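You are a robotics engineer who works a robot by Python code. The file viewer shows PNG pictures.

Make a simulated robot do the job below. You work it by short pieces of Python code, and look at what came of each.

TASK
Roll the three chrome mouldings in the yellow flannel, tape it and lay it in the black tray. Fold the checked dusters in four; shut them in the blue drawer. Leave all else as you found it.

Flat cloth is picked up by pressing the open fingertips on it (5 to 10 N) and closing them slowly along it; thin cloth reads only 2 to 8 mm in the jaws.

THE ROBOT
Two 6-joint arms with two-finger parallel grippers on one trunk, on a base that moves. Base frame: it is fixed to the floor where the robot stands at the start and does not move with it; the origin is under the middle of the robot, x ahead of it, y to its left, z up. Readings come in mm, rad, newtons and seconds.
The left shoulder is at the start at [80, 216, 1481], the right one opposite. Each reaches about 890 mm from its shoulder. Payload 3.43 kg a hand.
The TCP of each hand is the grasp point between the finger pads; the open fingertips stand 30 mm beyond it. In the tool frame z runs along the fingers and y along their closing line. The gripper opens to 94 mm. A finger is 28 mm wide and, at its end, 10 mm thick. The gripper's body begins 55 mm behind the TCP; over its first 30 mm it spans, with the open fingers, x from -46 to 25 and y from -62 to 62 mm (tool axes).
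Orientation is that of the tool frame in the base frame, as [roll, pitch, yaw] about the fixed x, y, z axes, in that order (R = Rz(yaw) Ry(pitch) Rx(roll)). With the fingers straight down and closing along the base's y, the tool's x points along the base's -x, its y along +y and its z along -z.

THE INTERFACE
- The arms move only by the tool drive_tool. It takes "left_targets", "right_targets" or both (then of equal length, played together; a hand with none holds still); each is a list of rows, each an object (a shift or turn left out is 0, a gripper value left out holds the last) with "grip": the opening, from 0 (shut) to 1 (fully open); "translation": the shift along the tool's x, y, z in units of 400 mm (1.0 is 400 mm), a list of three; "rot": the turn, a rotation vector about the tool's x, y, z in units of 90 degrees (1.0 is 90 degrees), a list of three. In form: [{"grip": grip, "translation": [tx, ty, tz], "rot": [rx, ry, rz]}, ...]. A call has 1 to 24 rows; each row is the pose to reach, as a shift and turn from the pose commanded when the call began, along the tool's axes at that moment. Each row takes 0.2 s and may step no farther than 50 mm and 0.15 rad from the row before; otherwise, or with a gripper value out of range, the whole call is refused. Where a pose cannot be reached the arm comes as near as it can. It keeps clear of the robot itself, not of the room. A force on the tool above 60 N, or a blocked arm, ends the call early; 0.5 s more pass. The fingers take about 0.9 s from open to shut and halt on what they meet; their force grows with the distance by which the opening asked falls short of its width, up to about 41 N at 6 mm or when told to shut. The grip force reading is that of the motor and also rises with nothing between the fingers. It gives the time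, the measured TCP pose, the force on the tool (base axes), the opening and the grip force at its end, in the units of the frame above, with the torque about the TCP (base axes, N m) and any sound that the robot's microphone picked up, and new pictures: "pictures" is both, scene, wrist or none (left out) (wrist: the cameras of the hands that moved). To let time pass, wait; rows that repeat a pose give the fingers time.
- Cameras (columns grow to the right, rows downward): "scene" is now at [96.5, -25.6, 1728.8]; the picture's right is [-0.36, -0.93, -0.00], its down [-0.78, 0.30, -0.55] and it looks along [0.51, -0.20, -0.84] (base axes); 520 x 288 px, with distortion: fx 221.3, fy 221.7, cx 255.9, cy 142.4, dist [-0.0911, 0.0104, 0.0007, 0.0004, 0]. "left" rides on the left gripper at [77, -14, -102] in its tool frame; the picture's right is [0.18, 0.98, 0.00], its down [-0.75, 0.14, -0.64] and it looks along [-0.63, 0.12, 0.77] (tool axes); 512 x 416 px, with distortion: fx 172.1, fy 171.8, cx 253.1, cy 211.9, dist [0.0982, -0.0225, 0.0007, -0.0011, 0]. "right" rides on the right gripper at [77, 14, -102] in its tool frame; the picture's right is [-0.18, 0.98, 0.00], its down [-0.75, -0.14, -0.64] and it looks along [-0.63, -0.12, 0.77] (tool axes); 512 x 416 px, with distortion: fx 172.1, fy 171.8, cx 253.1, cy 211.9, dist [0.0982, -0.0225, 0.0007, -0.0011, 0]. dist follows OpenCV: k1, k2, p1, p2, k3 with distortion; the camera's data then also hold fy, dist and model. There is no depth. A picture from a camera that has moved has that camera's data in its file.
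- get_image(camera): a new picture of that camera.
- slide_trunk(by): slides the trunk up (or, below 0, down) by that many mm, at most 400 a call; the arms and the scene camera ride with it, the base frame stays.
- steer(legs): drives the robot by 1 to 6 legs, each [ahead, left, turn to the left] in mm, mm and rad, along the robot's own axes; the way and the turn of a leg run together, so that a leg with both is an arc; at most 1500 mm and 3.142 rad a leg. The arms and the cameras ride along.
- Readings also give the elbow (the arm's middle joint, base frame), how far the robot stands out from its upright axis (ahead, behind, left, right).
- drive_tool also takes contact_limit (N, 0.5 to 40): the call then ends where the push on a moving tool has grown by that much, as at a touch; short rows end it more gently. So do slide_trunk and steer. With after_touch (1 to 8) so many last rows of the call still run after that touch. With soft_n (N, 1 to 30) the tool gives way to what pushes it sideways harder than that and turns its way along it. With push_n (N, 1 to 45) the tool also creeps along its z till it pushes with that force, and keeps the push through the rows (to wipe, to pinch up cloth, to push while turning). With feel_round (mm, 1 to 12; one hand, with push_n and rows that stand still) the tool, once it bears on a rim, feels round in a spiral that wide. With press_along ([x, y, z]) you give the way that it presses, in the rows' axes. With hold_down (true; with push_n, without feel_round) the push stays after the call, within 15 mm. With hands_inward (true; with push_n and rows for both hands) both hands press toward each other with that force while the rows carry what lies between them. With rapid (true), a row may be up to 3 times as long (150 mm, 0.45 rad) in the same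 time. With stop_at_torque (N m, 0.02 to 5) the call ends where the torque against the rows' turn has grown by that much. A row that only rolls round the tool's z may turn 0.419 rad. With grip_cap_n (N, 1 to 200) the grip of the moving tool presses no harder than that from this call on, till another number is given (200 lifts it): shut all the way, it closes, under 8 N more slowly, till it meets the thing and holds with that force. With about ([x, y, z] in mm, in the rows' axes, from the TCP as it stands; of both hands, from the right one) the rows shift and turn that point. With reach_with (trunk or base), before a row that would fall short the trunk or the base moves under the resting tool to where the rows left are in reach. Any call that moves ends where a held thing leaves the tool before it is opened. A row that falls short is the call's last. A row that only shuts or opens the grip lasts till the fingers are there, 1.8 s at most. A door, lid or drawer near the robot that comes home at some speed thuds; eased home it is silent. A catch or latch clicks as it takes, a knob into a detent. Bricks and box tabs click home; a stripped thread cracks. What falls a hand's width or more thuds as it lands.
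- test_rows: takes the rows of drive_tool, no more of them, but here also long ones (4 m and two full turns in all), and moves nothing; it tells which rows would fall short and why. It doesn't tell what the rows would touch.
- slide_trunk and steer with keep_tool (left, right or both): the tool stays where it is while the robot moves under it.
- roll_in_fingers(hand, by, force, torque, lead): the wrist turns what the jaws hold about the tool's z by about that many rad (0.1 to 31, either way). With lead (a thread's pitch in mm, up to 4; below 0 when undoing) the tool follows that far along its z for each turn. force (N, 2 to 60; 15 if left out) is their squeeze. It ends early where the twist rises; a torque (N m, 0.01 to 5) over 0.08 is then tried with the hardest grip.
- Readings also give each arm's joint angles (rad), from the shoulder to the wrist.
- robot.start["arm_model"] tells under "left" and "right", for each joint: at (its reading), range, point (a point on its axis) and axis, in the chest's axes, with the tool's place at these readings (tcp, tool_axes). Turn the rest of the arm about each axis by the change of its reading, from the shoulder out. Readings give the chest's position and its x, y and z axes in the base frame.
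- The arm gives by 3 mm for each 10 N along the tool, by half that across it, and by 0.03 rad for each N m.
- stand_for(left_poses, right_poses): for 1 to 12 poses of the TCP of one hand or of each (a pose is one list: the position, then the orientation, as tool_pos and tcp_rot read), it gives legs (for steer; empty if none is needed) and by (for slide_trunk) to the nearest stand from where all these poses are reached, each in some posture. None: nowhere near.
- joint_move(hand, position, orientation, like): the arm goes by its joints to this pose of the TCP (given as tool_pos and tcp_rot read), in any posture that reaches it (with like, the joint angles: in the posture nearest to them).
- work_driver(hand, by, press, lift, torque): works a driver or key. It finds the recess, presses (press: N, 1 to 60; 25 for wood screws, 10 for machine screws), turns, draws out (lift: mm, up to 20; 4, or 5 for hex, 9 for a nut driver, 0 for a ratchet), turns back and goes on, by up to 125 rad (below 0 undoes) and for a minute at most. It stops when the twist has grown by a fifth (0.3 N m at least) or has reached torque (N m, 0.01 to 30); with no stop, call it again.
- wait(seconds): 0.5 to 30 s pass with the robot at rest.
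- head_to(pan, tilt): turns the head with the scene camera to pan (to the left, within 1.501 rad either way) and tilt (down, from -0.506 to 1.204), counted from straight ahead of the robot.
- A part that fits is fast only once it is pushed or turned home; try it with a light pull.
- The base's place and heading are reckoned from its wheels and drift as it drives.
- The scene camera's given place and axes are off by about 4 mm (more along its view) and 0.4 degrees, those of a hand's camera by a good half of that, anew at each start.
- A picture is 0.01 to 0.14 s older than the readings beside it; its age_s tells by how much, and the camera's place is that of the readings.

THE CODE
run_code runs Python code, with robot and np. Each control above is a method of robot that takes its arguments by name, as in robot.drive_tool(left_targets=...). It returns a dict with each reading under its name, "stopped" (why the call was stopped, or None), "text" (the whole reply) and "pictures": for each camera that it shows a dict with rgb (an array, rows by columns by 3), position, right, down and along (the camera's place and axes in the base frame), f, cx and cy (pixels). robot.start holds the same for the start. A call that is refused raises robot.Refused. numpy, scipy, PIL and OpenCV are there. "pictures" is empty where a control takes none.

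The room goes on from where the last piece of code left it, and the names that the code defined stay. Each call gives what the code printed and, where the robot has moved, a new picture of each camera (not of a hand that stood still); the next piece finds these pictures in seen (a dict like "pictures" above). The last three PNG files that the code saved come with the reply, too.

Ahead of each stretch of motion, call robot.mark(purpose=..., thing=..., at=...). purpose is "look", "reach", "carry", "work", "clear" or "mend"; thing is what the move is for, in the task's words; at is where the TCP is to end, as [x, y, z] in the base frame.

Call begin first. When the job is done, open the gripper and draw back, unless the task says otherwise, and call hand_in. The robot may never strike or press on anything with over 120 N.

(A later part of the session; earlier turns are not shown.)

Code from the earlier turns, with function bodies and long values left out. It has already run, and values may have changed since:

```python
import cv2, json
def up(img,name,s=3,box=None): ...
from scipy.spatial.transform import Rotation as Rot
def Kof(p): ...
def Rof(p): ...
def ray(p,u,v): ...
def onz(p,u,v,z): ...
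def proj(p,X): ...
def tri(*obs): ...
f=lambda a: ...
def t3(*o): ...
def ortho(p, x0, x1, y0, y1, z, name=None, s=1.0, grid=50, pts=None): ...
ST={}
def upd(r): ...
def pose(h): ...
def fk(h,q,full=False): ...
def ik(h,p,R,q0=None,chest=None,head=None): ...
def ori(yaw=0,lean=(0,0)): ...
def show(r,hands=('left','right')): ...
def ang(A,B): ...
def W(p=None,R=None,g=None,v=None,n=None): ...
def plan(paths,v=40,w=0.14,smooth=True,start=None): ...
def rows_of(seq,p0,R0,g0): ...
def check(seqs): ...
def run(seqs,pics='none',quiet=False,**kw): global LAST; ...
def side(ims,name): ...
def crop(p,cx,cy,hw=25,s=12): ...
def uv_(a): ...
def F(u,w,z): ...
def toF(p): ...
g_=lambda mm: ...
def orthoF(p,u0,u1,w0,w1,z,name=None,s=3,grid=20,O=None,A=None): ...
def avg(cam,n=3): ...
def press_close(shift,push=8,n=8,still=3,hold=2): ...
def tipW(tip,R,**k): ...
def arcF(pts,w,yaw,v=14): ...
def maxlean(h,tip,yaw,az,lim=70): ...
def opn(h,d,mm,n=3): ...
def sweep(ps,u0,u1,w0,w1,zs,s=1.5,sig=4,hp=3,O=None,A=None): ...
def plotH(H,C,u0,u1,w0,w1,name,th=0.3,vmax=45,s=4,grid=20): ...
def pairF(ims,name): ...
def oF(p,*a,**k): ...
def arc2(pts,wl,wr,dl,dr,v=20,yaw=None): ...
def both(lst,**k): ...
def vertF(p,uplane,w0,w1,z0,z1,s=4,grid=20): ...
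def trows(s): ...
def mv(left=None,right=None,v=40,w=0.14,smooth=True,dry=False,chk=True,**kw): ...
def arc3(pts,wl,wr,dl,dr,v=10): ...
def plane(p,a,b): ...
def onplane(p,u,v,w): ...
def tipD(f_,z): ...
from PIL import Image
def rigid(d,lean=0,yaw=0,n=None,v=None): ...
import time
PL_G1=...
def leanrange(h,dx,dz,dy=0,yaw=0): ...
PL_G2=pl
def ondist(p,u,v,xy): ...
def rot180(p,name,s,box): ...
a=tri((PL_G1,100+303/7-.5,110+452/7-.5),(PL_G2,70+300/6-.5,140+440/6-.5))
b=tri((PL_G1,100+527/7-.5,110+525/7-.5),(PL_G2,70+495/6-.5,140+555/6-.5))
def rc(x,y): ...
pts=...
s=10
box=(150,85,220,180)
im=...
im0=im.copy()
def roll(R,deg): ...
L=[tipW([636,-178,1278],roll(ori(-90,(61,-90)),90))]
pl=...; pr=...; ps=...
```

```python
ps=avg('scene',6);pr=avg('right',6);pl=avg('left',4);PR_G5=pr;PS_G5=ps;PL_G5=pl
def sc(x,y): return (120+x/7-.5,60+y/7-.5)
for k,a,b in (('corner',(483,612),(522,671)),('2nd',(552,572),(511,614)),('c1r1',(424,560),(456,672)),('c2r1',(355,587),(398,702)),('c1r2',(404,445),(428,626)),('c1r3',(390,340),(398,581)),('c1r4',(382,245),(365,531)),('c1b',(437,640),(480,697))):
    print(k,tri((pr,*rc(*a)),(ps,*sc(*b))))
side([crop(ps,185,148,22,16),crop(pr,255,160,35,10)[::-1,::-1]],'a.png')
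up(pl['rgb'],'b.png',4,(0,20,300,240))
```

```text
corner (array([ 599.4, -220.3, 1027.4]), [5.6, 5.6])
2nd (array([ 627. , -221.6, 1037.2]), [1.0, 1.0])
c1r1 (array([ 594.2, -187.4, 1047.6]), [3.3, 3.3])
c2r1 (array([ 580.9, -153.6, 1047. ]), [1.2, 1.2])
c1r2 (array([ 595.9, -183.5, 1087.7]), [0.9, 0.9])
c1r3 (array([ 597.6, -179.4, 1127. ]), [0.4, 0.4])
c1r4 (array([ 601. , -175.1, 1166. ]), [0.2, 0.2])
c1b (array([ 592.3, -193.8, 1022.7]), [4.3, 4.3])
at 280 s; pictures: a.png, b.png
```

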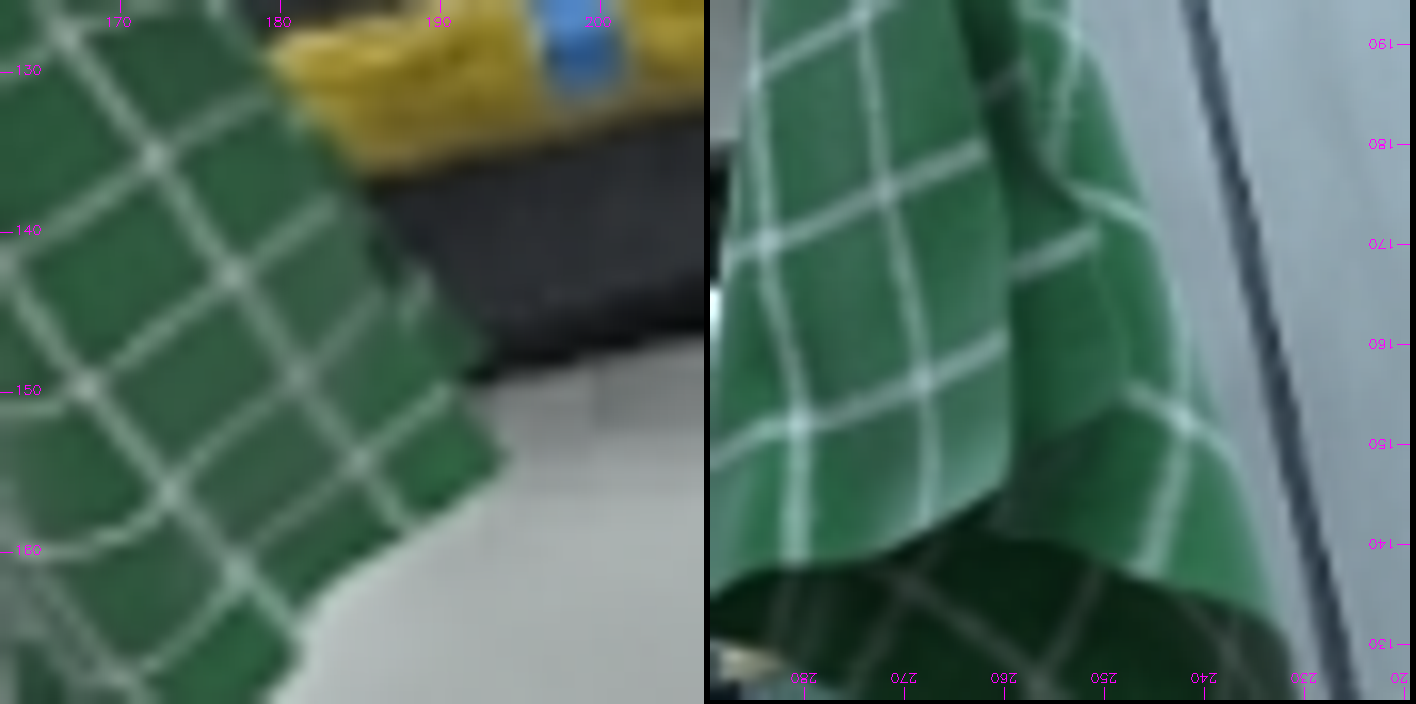

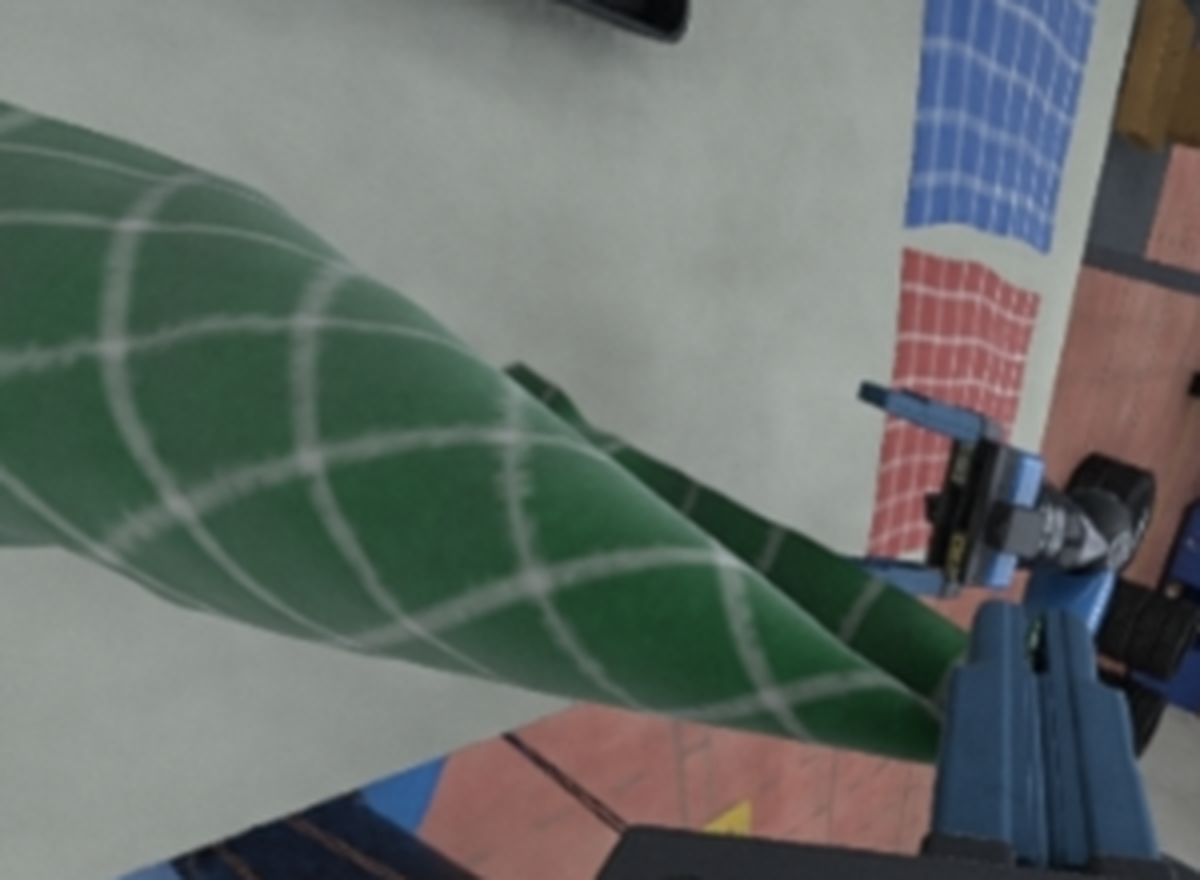

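```python
RA=ori(102,(90,102))
dA=RA[:,2]
CN=np.array([602,-220,1026.])
Rr=[tipW([600,-340,1045],ori(92,(82,92)),g=g_(50)),tipW(CN+[-5,0,13]-dA*40,RA,g=g_(30),v=25)]
robot.mark(purpose='reach',thing='green checked duster: second corner',at=[600,-228,1039])
if mv(right=Rr,dry=True,v=30,w=.12):
    r=mv(right=Rr,v=30,w=.12)
    time.sleep(1)
    ps=avg('scene',5);pr=avg('right',5)
    up(ps['rgb'],'a.png',12,(150,110,240,190));rot180(pr,'b.png',6,(180,90,340,250))
```

```text
right hand would fall short: row 4, 5, 6, 7, 8 (row 4: the arm is stretched; short by 13.0 mm and 0.07 rad; the last pose is in reach with the trunk moved by -150.0 mm; with reach_with the robot looks for a place from which the rows are in reach)
check right 8 rows; bad [(3, 13.6), (4, 23.9), (5, 33.2), (6, 43.0), (7, 53.1)] max joint step 0.36 end q [-0.03, 0.81, 0.0, 0.22, 1.43, -1.57, -2.12]
at 280 s; pictures: scene
```

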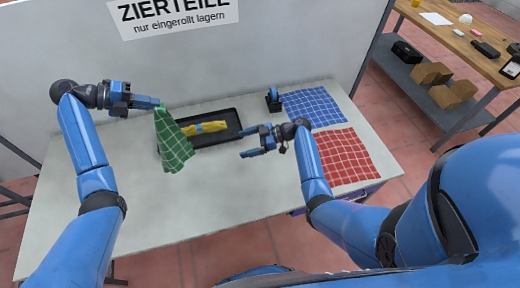

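```python
for dx,dz in ((0,0),(-40,0),(0,40),(-40,40)):
  print('shift',dx,dz)
  for az in (80,90,100):
    o=[]
    for le in (40,50,60,70,80,90):
        R=ori(az,(le,az));q,e=ik('right',np.array([593+dx,-196,1036+dz])-30*R[:,2],R);o.append((le,e,q[3]))
    print(az,o)
pL,RL=pose('left')
for d in ([-40,0,0],[0,0,40],[-40,0,40],[-40,-60,40],[-40,60,40],[0,0,70]): print(d,ik('left',pL+d,RL))
```

```text
shift 0 0
80 [(40, 0.0, np.float64(1.19)), (50, 0.0, np.float64(1.16)), (60, 0.0, np.float64(1.09)), (70, 0.0, np.float64(0.96)), (80, 0.0, np.float64(0.75)), (90, 1.5, np.float64(0.22))]
90 [(40, 0.0, np.float64(1.04)), (50, 0.0, np.float64(0.98)), (60, 0.0, np.float64(0.86)), (70, 0.0, np.float64(0.65)), (80, 4.7, np.float64(0.22)), (90, 22.6, np.float64(0.22))]
100 [(40, 0.0, np.float64(0.85)), (50, 0.0, np.float64(0.72)), (60, 0.0, np.float64(0.45)), (70, 11.0, np.float64(0.22)), (80, 27.2, np.float64(0.22)), (90, 44.6, np.float64(0.22))]
shift -40 0
80 [(40, 0.0, np.float64(1.38)), (50, 0.0, np.float64(1.36)), (60, 0.0, np.float64(1.29)), (70, 0.0, np.float64(1.18)), (80, 0.0, np.float64(1.02)), (90, 0.0, np.float64(0.78))]
90 [(40, 0.0, np.float64(1.26)), (50, 0.0, np.float64(1.21)), (60, 0.0, np.float64(1.12)), (70, 0.0, np.float64(0.97)), (80, 0.0, np.float64(0.75)), (90, 1.7, np.float64(0.22))]
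100 [(40, 0.0, np.float64(1.12)), (50, 0.0, np.float64(1.03)), (60, 0.0, np.float64(0.89)), (70, 0.0, np.float64(0.67)), (80, 4.9, np.float64(0.22)), (90, 23.1, np.float64(0.22))]
shift 0 40
80 [(40, 0.0, np.float64(1.3)), (50, 0.0, np.float64(1.28)), (60, 0.0, np.float64(1.23)), (70, 0.0, np.float64(1.13)), (80, 0.0, np.float64(0.98)), (90, 0.0, np.float64(0.75))]
90 [(40, 0.0, np.float64(1.16)), (50, 0.0, np.float64(1.12)), (60, 0.0, np.float64(1.03)), (70, 0.0, np.float64(0.89)), (80, 0.0, np.float64(0.67)), (90, 4.8, np.float64(0.22))]
100 [(40, 0.0, np.float64(0.99)), (50, 0.0, np.float64(0.9)), (60, 0.0, np.float64(0.75)), (70, 0.0, np.float64(0.47)), (80, 11.2, np.float64(0.22)), (90, 27.6, np.float64(0.22))]
shift -40 40
80 [(40, 0.0, np.float64(1.48)), (50, 0.0, np.float64(1.47)), (60, 0.0, np.float64(1.42)), (70, 0.0, np.float64(1.33)), (80, 0.0, np.float64(1.2)), (90, 0.0, np.float64(1.02))]
90 [(40, 0.0, np.float64(1.37)), (50, 0.0, np.float64(1.33)), (60, 0.0, np.float64(1.25)), (70, 0.0, np.float64(1.14)), (80, 0.0, np.float64(0.98)), (90, 0.0, np.float64(0.75))]
100 [(40, 0.0, np.float64(1.23)), (50, 0.0, np.float64(1.16)), (60, 0.0, np.float64(1.06)), (70, 0.0, np.float64(0.9)), (80, 0.0, np.float64(0.66)), (90, 5.4, np.float64(0.22))]
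[-40, 0, 0] (array([ 0.2 ,  0.65,  0.  ,  1.54,  1.22, -1.97, -2.63]), 0.0)
[0, 0, 40] (array([ 0.19,  0.81,  0.  ,  1.38,  1.21, -1.96, -2.64]), 0.0)
[-40, 0, 40] (array([ 0.2 ,  0.71,  0.  ,  1.57,  1.26, -2.  , -2.54]), 0.0)
[-40, -60, 40] (array([ 0.09,  0.7 ,  0.  ,  1.6 ,  1.2 , -1.92, -2.5 ]), 0.0)
[-40, 60, 40] (array([ 0.31,  0.71,  0.  ,  1.54,  1.31, -2.01, -2.6 ]), 14.0)
[0, 0, 70] (array([ 0.19,  0.85,  0.  ,  1.39,  1.24, -1.98, -2.58]), 0.0)
at 280 s; pictures: none, as the robot has not moved
```

```python
RA=ori(94,(65,94));dA=RA[:,2]
TG=np.array([594,-198,1032.])
Rr=[tipW(TG-dA*62,RA,g=g_(30),v=28)]
if mv(right=Rr,dry=True,v=30,w=.12):
    r=mv(right=Rr,v=30,w=.12)
    time.sleep(1)
    ps=avg('scene',5);pr=avg('right',5)
    up(ps['rgb'],'a.png',12,(150,110,240,190));rot180(pr,'b.png',6,(180,90,340,250))
```

```text
every row is in reach
check right 6 rows; bad [] max joint step 0.13 end q [-0.08, 0.66, 0.0, 0.77, 1.13, -1.55, -1.72]
t 282.7 stopped: None
  right [599.4, -280.7, 1071.8] [-3.133, 1.135, -1.489] F [-0.5, 0.2, 3.2] open 29.8 gf 0.0 q [-0.08, 0.66, 0.0, 0.77, 1.13, -1.55, -1.72]
  >> right joints allow a turn about the tool's z of: [4.712, -1.222]
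at 284 s; pictures: scene, right, a.png, b.png
```

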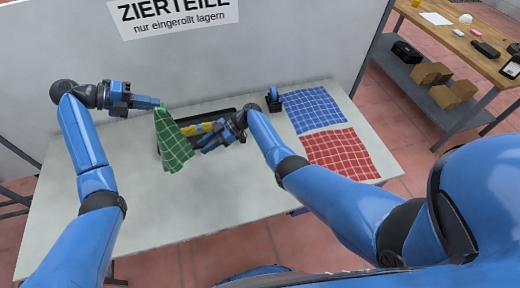

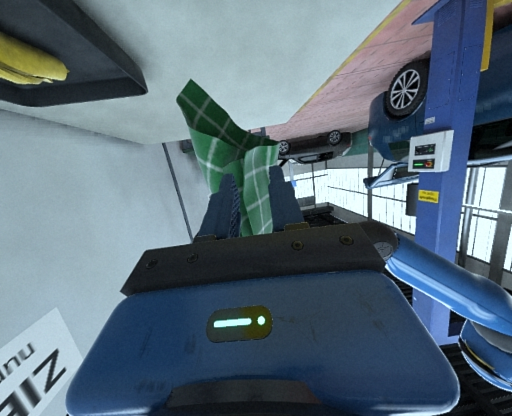

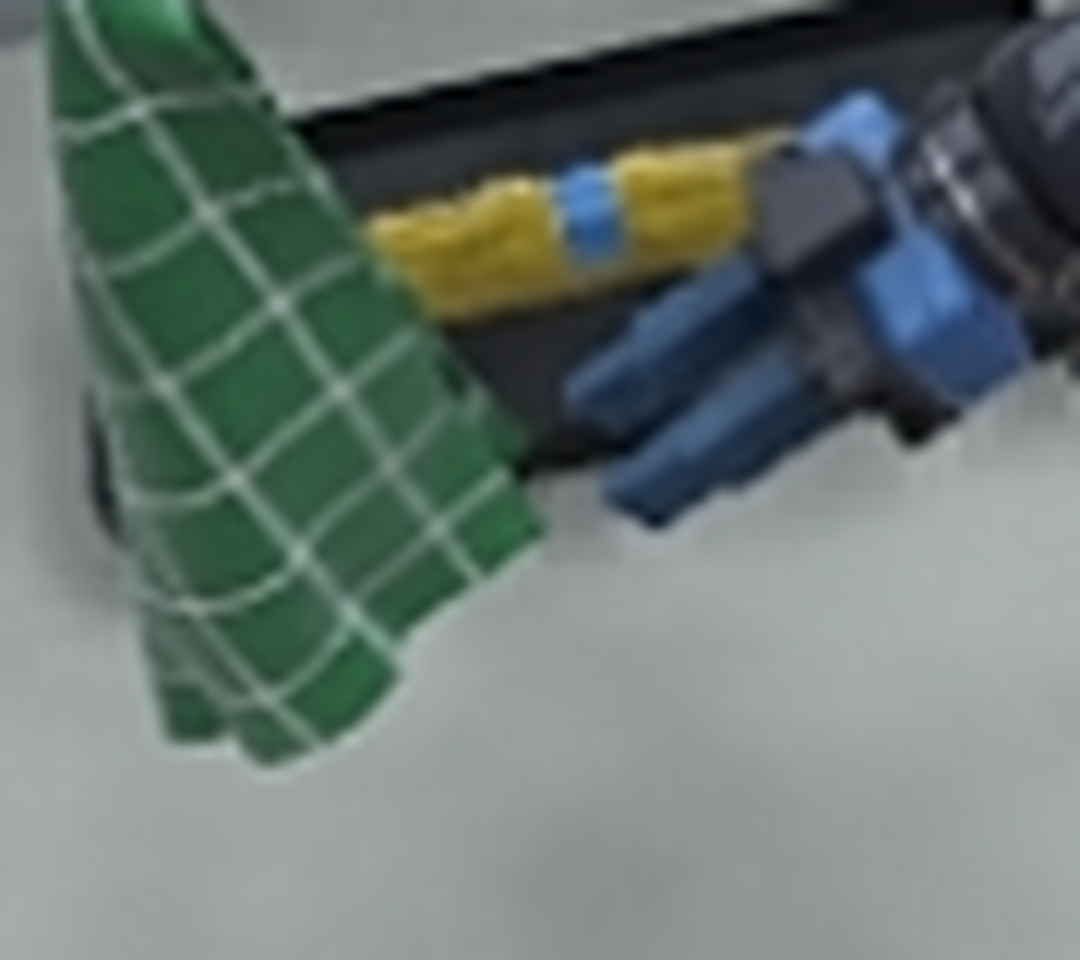

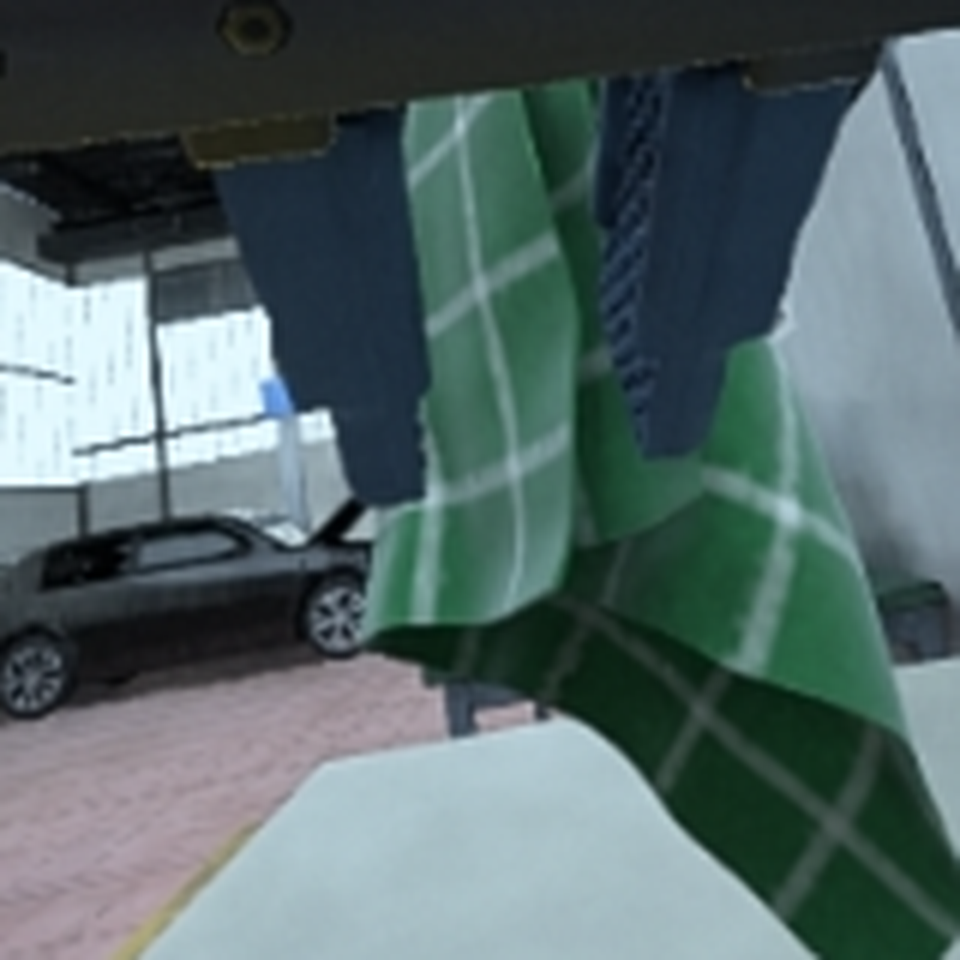

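```python
def sc2(x,y): return (150+x/12-.5,110+y/12-.5)
pR,RR=pose('right');tipR=pR+30*RR[:,2]
def g5(x,y): return (290-(x-710)/10-.5,195-y/10-.5)
for k,a,b,c in (('corner',(560,588),(546,533),(1003,483)),('edge r1',(570,432),(507,470),(1007,338)),('c1r1',(517,462),(436,530),(923,381)),('edge r2',(556,243),(455,400),(986,146)),('2nd',(700,492),(533,432),(1128,402)),('c1r2',(480,292),(390,466),(885,190))):
    X,e=tri((pr,*rc(*a)),(ps,*sc2(*b)));X2,e2=tri((pr,*rc(*a)),(PR_G5,*g5(*c)))
    print(k,X,e,(RR.T@(X-tipR)).round(1),'|',X2,e2,(RR.T@(X2-tipR)).round(1))
print(RR.round(2))
# where the scene camera sees the fingertips
for sy in (-1,1):
  for sx in (-1,1):
    P=tipR+RR@np.array([14*sx,sy*20,0]);print(sx,sy,P.round(),((proj(ps,P[None])[0]+.5-[150,110])*12).round())
```

```text
corner [ 598.4 -223.9 1028.4] [0.7, 0.7] [15.4 -3.  39.7] | [ 598.8 -229.9 1029. ] [0.2, 0.2] [17.4 -3.  34. ]
edge r1 [ 606.1 -218.9 1054. ] [1.0, 1.0] [ -9.6 -11.2  33. ] | [ 604.9 -225.9 1052.8] [0.2, 0.2] [-5.6 -9.5 27.2]
c1r1 [ 595.3 -192.9 1050.5] [0.3, 0.3] [-17.8  -2.3  58.6] | [ 595.5 -198.3 1049.8] [0.7, 0.7] [-14.9  -2.1  54. ]
edge r2 [ 610.3 -211.8 1090.1] [1.1, 1.1] [-45.2 -16.   23.9] | [ 609.1 -218.5 1088.4] [0.5, 0.5] [-40.9 -14.3  18.6]
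2nd [ 626.  -228.3 1041.4] [2.2, 2.2] [  6.4 -30.3  28.5] | [ 624.1 -230.  1039. ] [1.1, 1.1] [  9.3 -28.3  28.1]
c1r2 [ 594.4 -188.4 1087.6] [1.1, 1.1] [-53.3  -1.9  47.1] | [ 593.6 -196.5 1085.9] [0.6, 0.6] [-48.4  -0.5  40.6]
[[ 0.03 -1.   -0.07]
 [-0.42 -0.07  0.9 ]
 [-0.91 -0.   -0.42]]
-1 -1 [ 617. -246. 1072.] [573. 391.]
1 -1 [ 618. -258. 1047.] [624. 424.]
-1 1 [ 577. -249. 1072.] [607. 487.]
1 1 [ 578. -261. 1046.] [659. 518.]
at 284 s; pictures: none, as the robot has not moved
```

```python
r=mv(right=[W(pR+RR@np.array([5,0,58.]),RR,v=13),W(g=0,n=4),W(n=1)],smooth=False)
ps=avg('scene',4);pr=avg('right',4)
up(ps['rgb'],'a.png',12,(150,110,240,190));rot180(pr,'b.png',6,(180,90,340,250))
```

```text
t 287.0 stopped: None
  right [594.9, -231.2, 1041.6] [-3.138, 1.134, -1.494] F [-1.7, -1.9, 3.0] open 0.0 gf 31.5 q [-0.17, 0.72, 0.0, 0.57, 1.16, -1.41, -1.81]
  >> right joints allow a turn about the tool's z of: [4.712, -1.047]
at 287 s; pictures: scene, right, a.png, b.png
```

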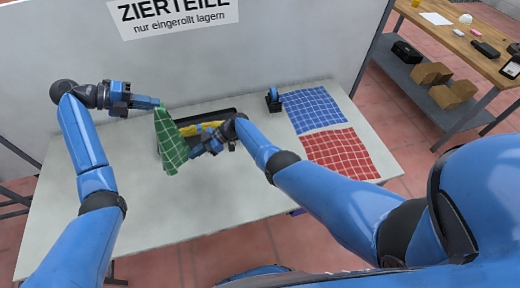

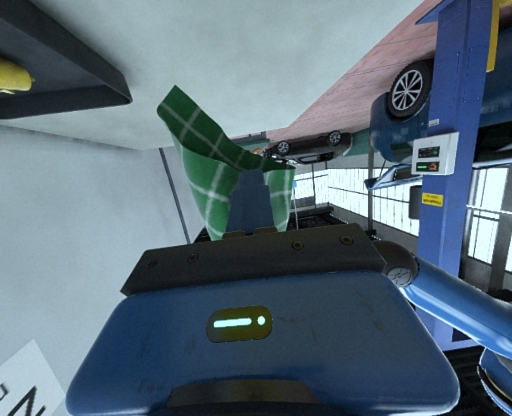

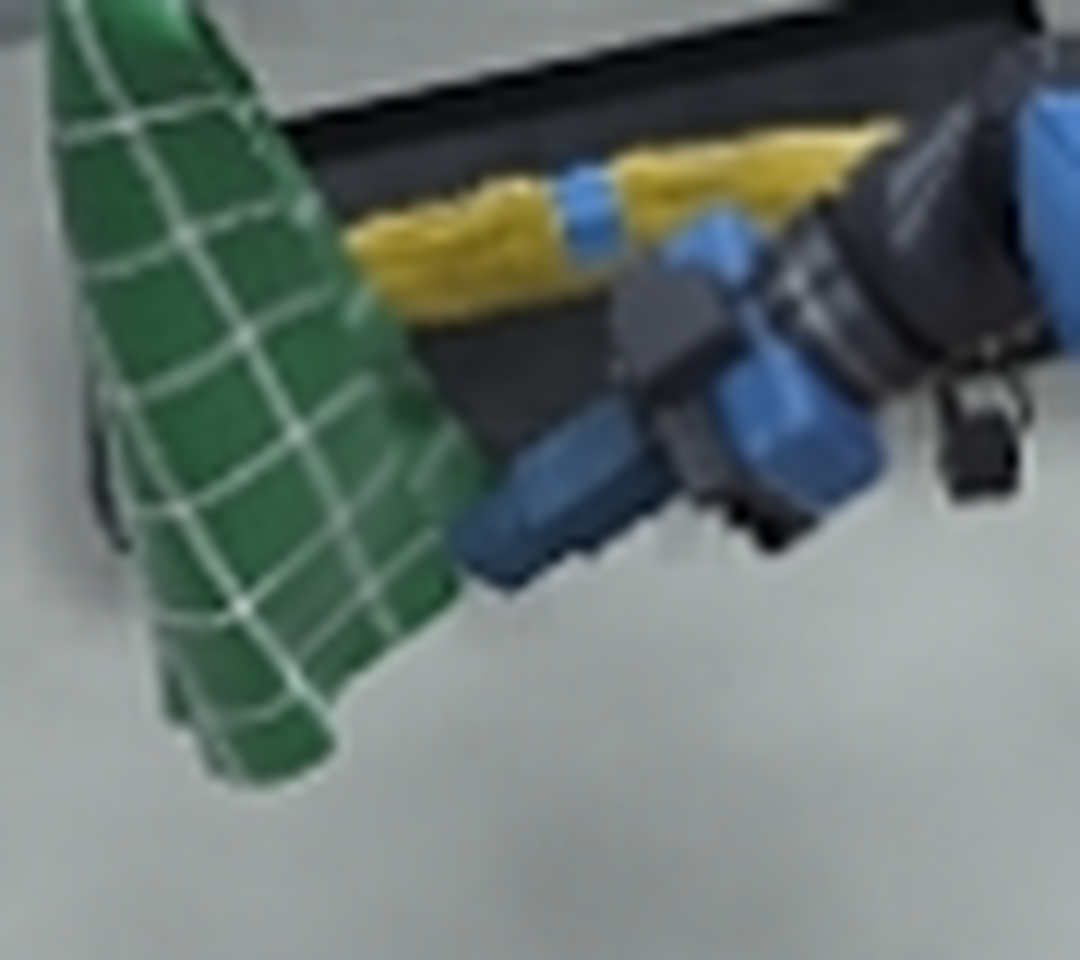

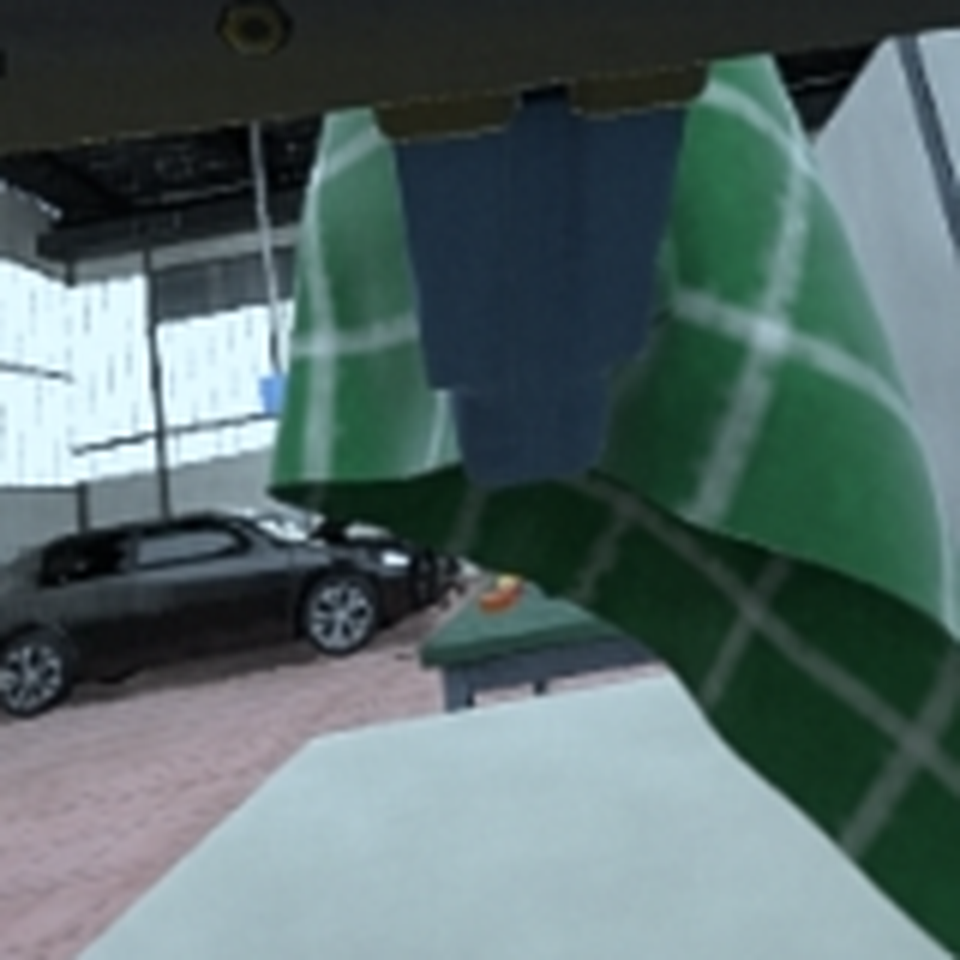

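```python
PR_G6=pr;PS_G6=ps
pR,RR=pose('right')
robot.mark(purpose='mend',thing='green checked duster: second corner',at=[597,-272,1058])
r=mv(right=[W(pR+RR@np.array([2,0,-45.]),RR,v=15)],smooth=False)
time.sleep(1.5)
ps=avg('scene',4);pr=avg('right',4)
up(ps['rgb'],'a.png',12,(150,110,240,190));rot180(pr,'b.png',6,(180,90,340,250))
```

```text
t 288.4 stopped: None
  right [598.7, -273.1, 1058.7] [-3.138, 1.134, -1.494] F [-2.3, -0.2, 4.2] open 0.0 gf 31.5 q [-0.09, 0.68, 0.0, 0.7, 1.14, -1.51, -1.76]
  >> right joints allow a turn about the tool's z of: [4.712, -1.222]
at 290 s; pictures: scene, right, a.png, b.png
```

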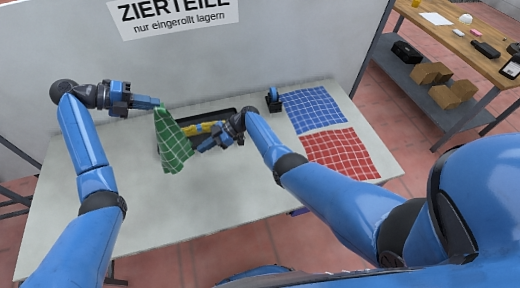

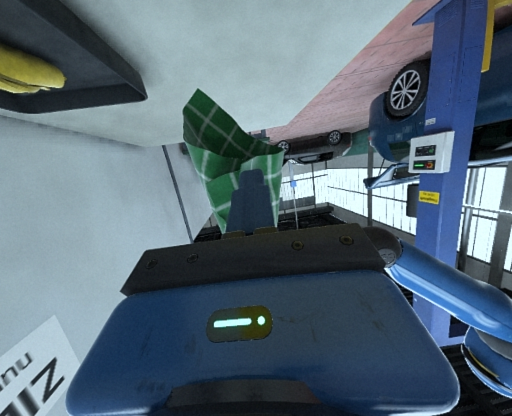

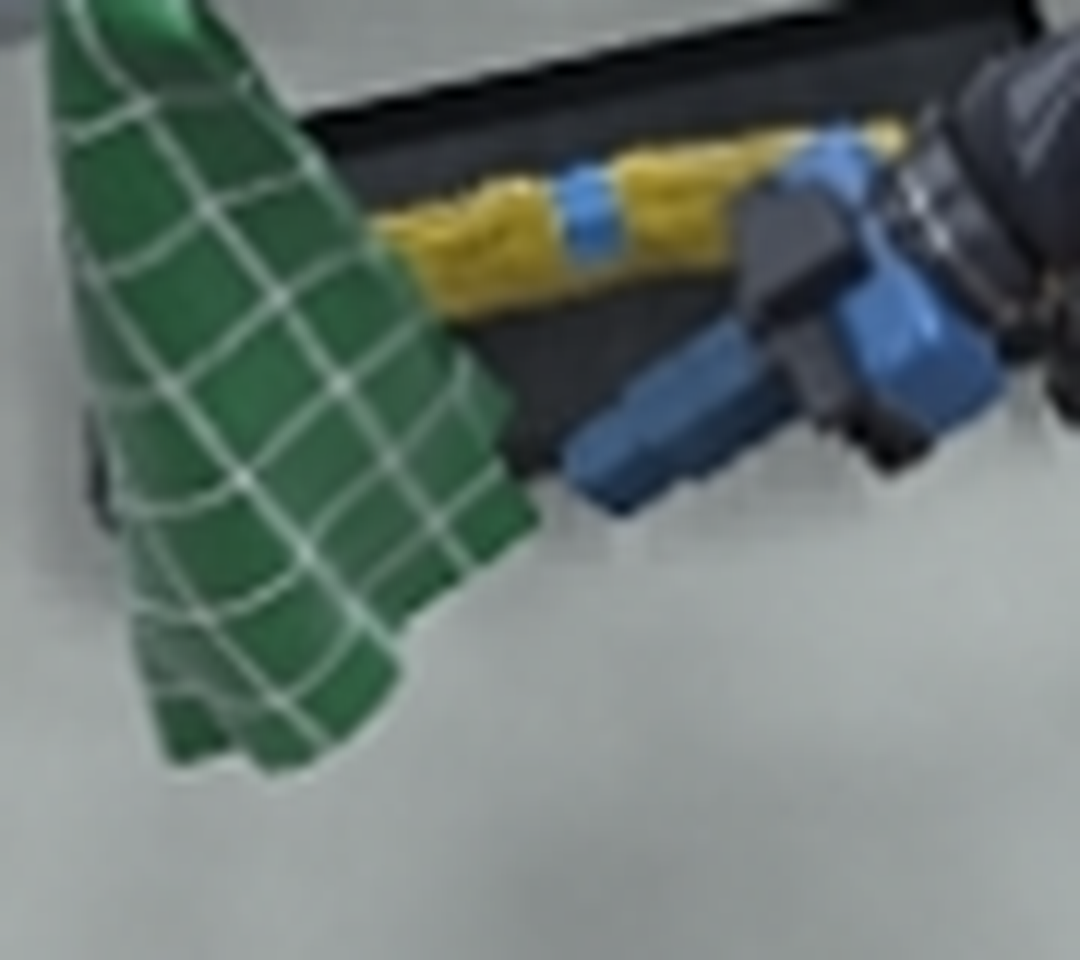

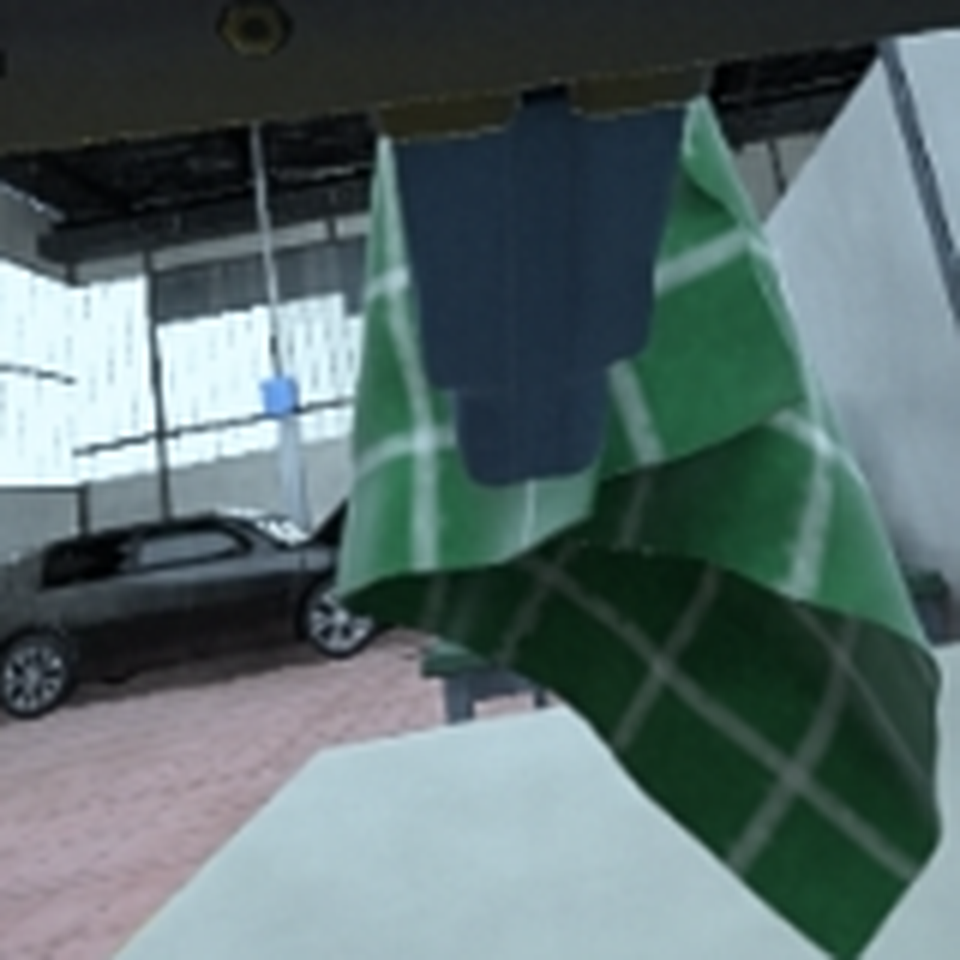

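```python
ps=avg('scene',6);pr=avg('right',6);PR_G7=pr;PS_G7=ps
up(ps['rgb'],'a.png',20,(165,125,215,170));rot180(pr,'b.png',10,(195,120,295,220))
pR,RR=pose('right');tipR=pR+30*RR[:,2]
for k,a,b in (('corner',(590,517),(540,522)),('2nd',(805,398),(515,407)),('2nd r1',(745,238),(470,360))):
    X,e=tri((pr,*rc(*a)),(ps,*sc2(*b)));print(k,X,e,(RR.T@(X-tipR)).round(1))
print(tipR)
```

```text
corner [ 604.8 -222.8 1026.6] [0.8, 0.8] [ 8.1 -9.7 28.6]
2nd [ 643.  -224.7 1039.6] [0.5, 0.5] [ -1.7 -47.7  18.9]
2nd r1 [ 642.1 -216.9 1069.7] [0.1, 0.1] [-32.3 -47.4  13.3]
[ 596.72194529 -245.98867822 1046.00891924]
at 291 s; pictures: a.png, b.png
```

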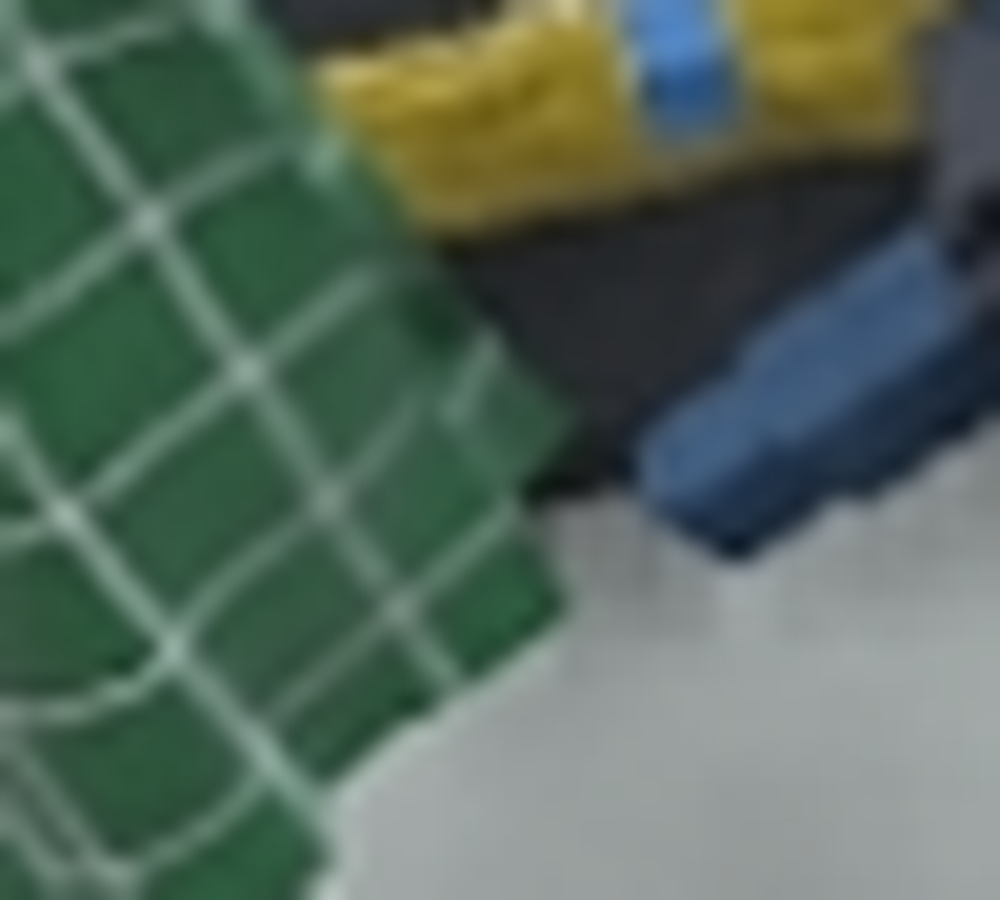

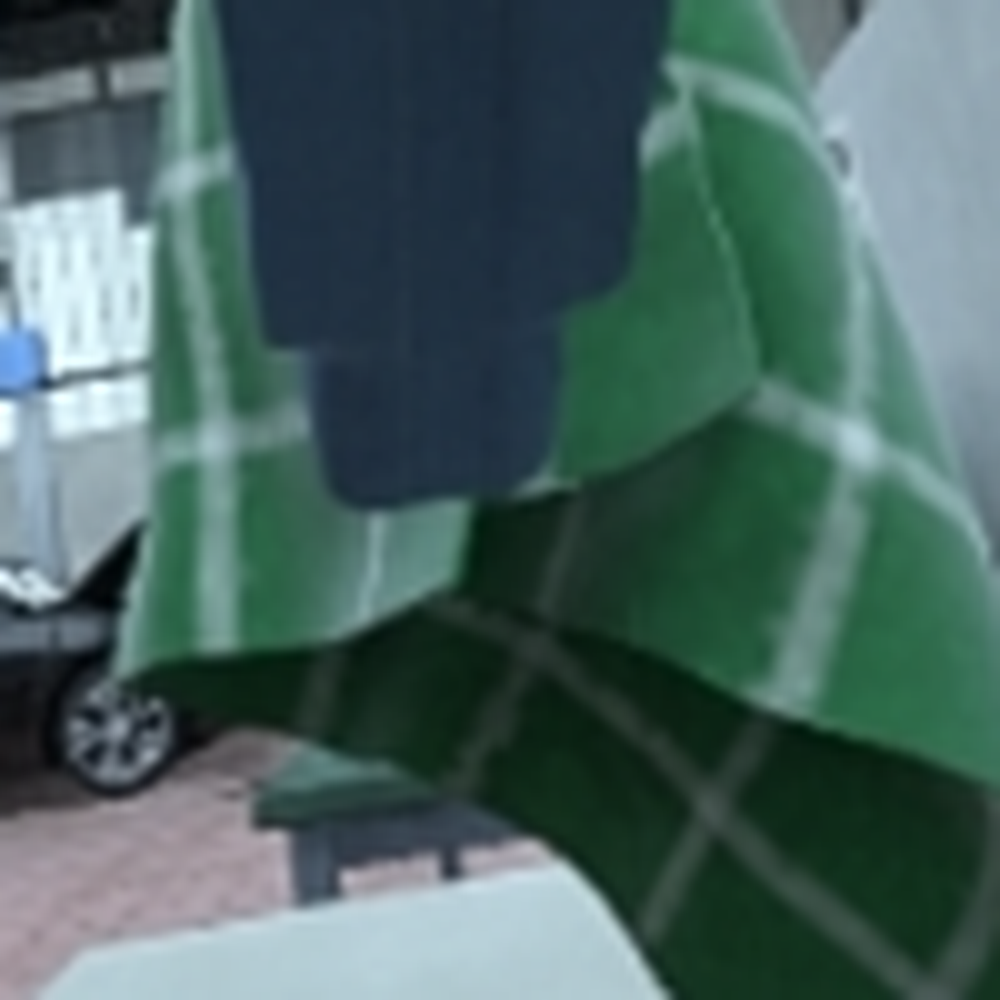

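```python
r=mv(right=[W(g=g_(40),n=2)],smooth=False,quiet=True)
upd(robot.wait(seconds=3))
ps=avg('scene',6);pr=avg('right',6);PR_G7=pr;PS_G7=ps
up(ps['rgb'],'a.png',20,(165,125,215,170));rot180(pr,'b.png',9,(190,125,305,240))
p2=avg('right',2);print(np.abs(p2['rgb'].astype(int)-pr['rgb']).max(),ST['time'])
```

```text
12 295.2
at 295 s; pictures: scene, right, a.png, b.png
```

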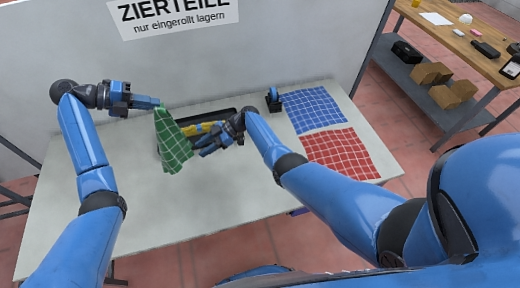

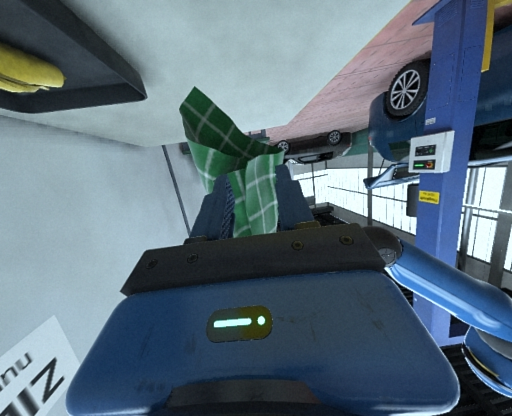

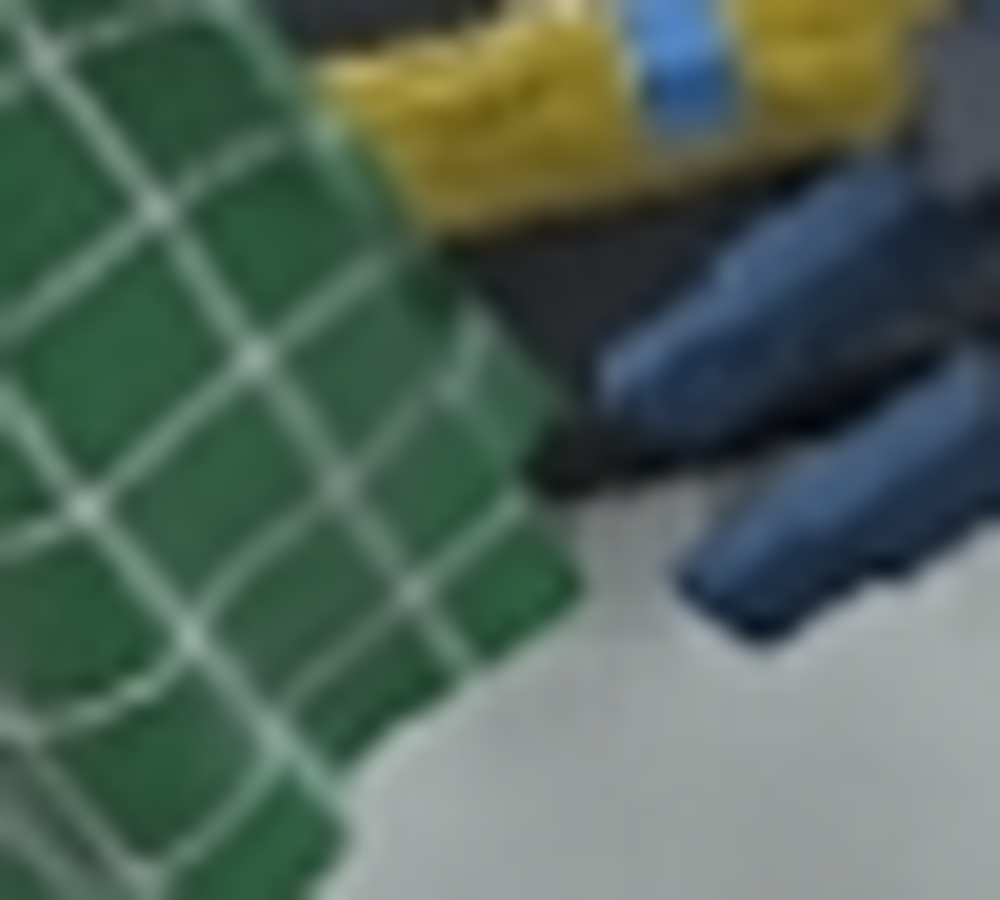

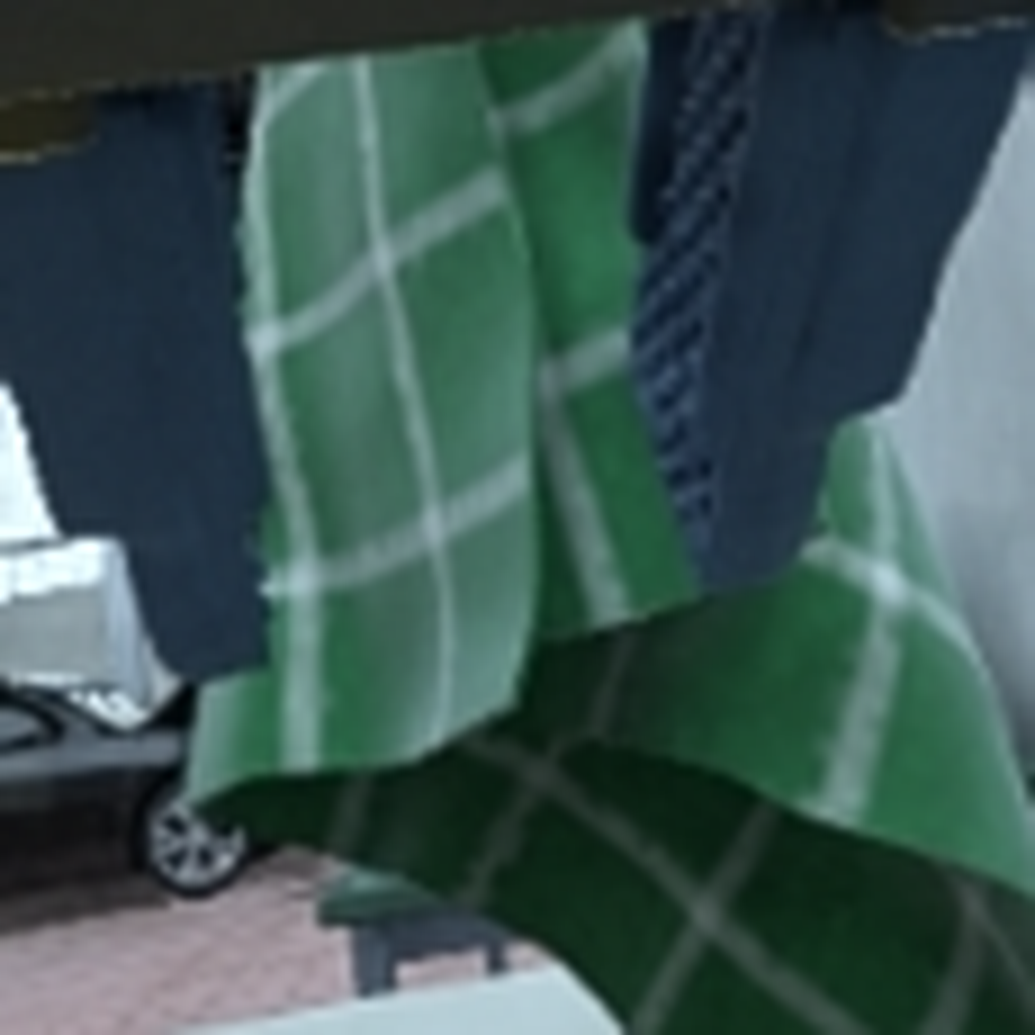

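```python
def rr(x,y): return (305-x/9-.5,240-y/9-.5)
def ss(x,y): return (165+x/20-.5,125+y/20-.5)
pR,RR=pose('right');tipR=pR+30*RR[:,2]
for k,a,b in (('corner',(518,703),(588,590)),('edge r1',(530,478),(522,497)),('c1r1',(435,525),(413,596)),('c1b',(440,748),(472,665)),('edge r2',(503,185),(432,385)),('c1r2',(383,262),(343,487)),('2nd c1r1',(552,385),(452,397)),('2nd c1b',(612,620),(505,465)),('c2r1',(303,583),(280,712))):
    X,e=tri((pr,*rr(*a)),(ps,*ss(*b)));print(k,X,e,(RR.T@(X-tipR)).round(1))
print(tipR)
for sy in (-1,1):
  for sx in (-1,1):
    P=tipR+RR@np.array([14*sx,sy*20,0]);q=proj(pr,P[None])[0];print(sx,sy,((np.array([305,240])-.5-q)*9).round(),((proj(ps,P[None])[0]+.5-[165,125])*20).round())
```

```text
corner [ 599.7 -219.7 1026.8] [0.1, 0.1] [ 7.6 -4.5 31.1]
edge r1 [ 606.4 -213.9 1051.6] [1.0, 1.0] [-17.1 -11.6  25.5]
c1r1 [ 593.8 -189.9 1049.4] [0.0, 0.0] [-25.7  -0.8  48.9]
c1b [ 591.2 -194.7 1023.1] [1.5, 1.5] [ 0.1  2.1 55.9]
edge r2 [ 609.5 -206.5 1089.3] [0.3, 0.3] [-54.3 -15.3  16. ]
c1r2 [ 593.2 -186.8 1087.2] [1.0, 1.0] [-61.3  -0.5  35.8]
2nd c1r1 [ 615.9 -206.3 1066.6] [6.4, 6.4] [-33.6 -21.7  25.3]
2nd c1b [ 617.9 -210.5 1037.8] [7.0, 7.0] [ -5.7 -23.3  33.6]
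c2r1 [ 575.  -161.7 1047.8] [2.2, 2.2] [-36.7  15.8  76.3]
[ 597.02194529 -244.98867822 1046.80891924]
-1 -1 [630. 354.] [625. 403.]
1 -1 [707. 596.] [711. 456.]
-1 1 [246. 413.] [681. 563.]
1 1 [275. 671.] [767. 613.]
at 295 s; pictures: none, as the robot has not moved
```

```python
hw=13
def tl(x,yin,z,**k): return W(pR+RR@np.array([x,yin+hw,z]),RR,**k)
r=mv(right=[tl(2,-15,14,g=g_(26),n=2),tl(2,-14.5,31,n=2),tl(2,-9,42,n=2),tl(2,-3.5,52,n=2)],smooth=False)
ps=avg('scene',3);pr=avg('right',3)
up(ps['rgb'],'a.png',20,(165,125,215,170));rot180(pr,'b.png',9,(190,125,305,240))
```

```text
t 297.2 stopped: None
  right [586.1, -226.7, 1035.1] [-3.14, 1.135, -1.496] F [-1.7, -2.8, 4.1] open 25.9 gf 0.0 q [-0.18, 0.68, 0.0, 0.62, 1.16, -1.41, -1.8]
  >> right joints allow a turn about the tool's z of: [4.712, -1.222]
at 297 s; pictures: scene, right, a.png, b.png
```

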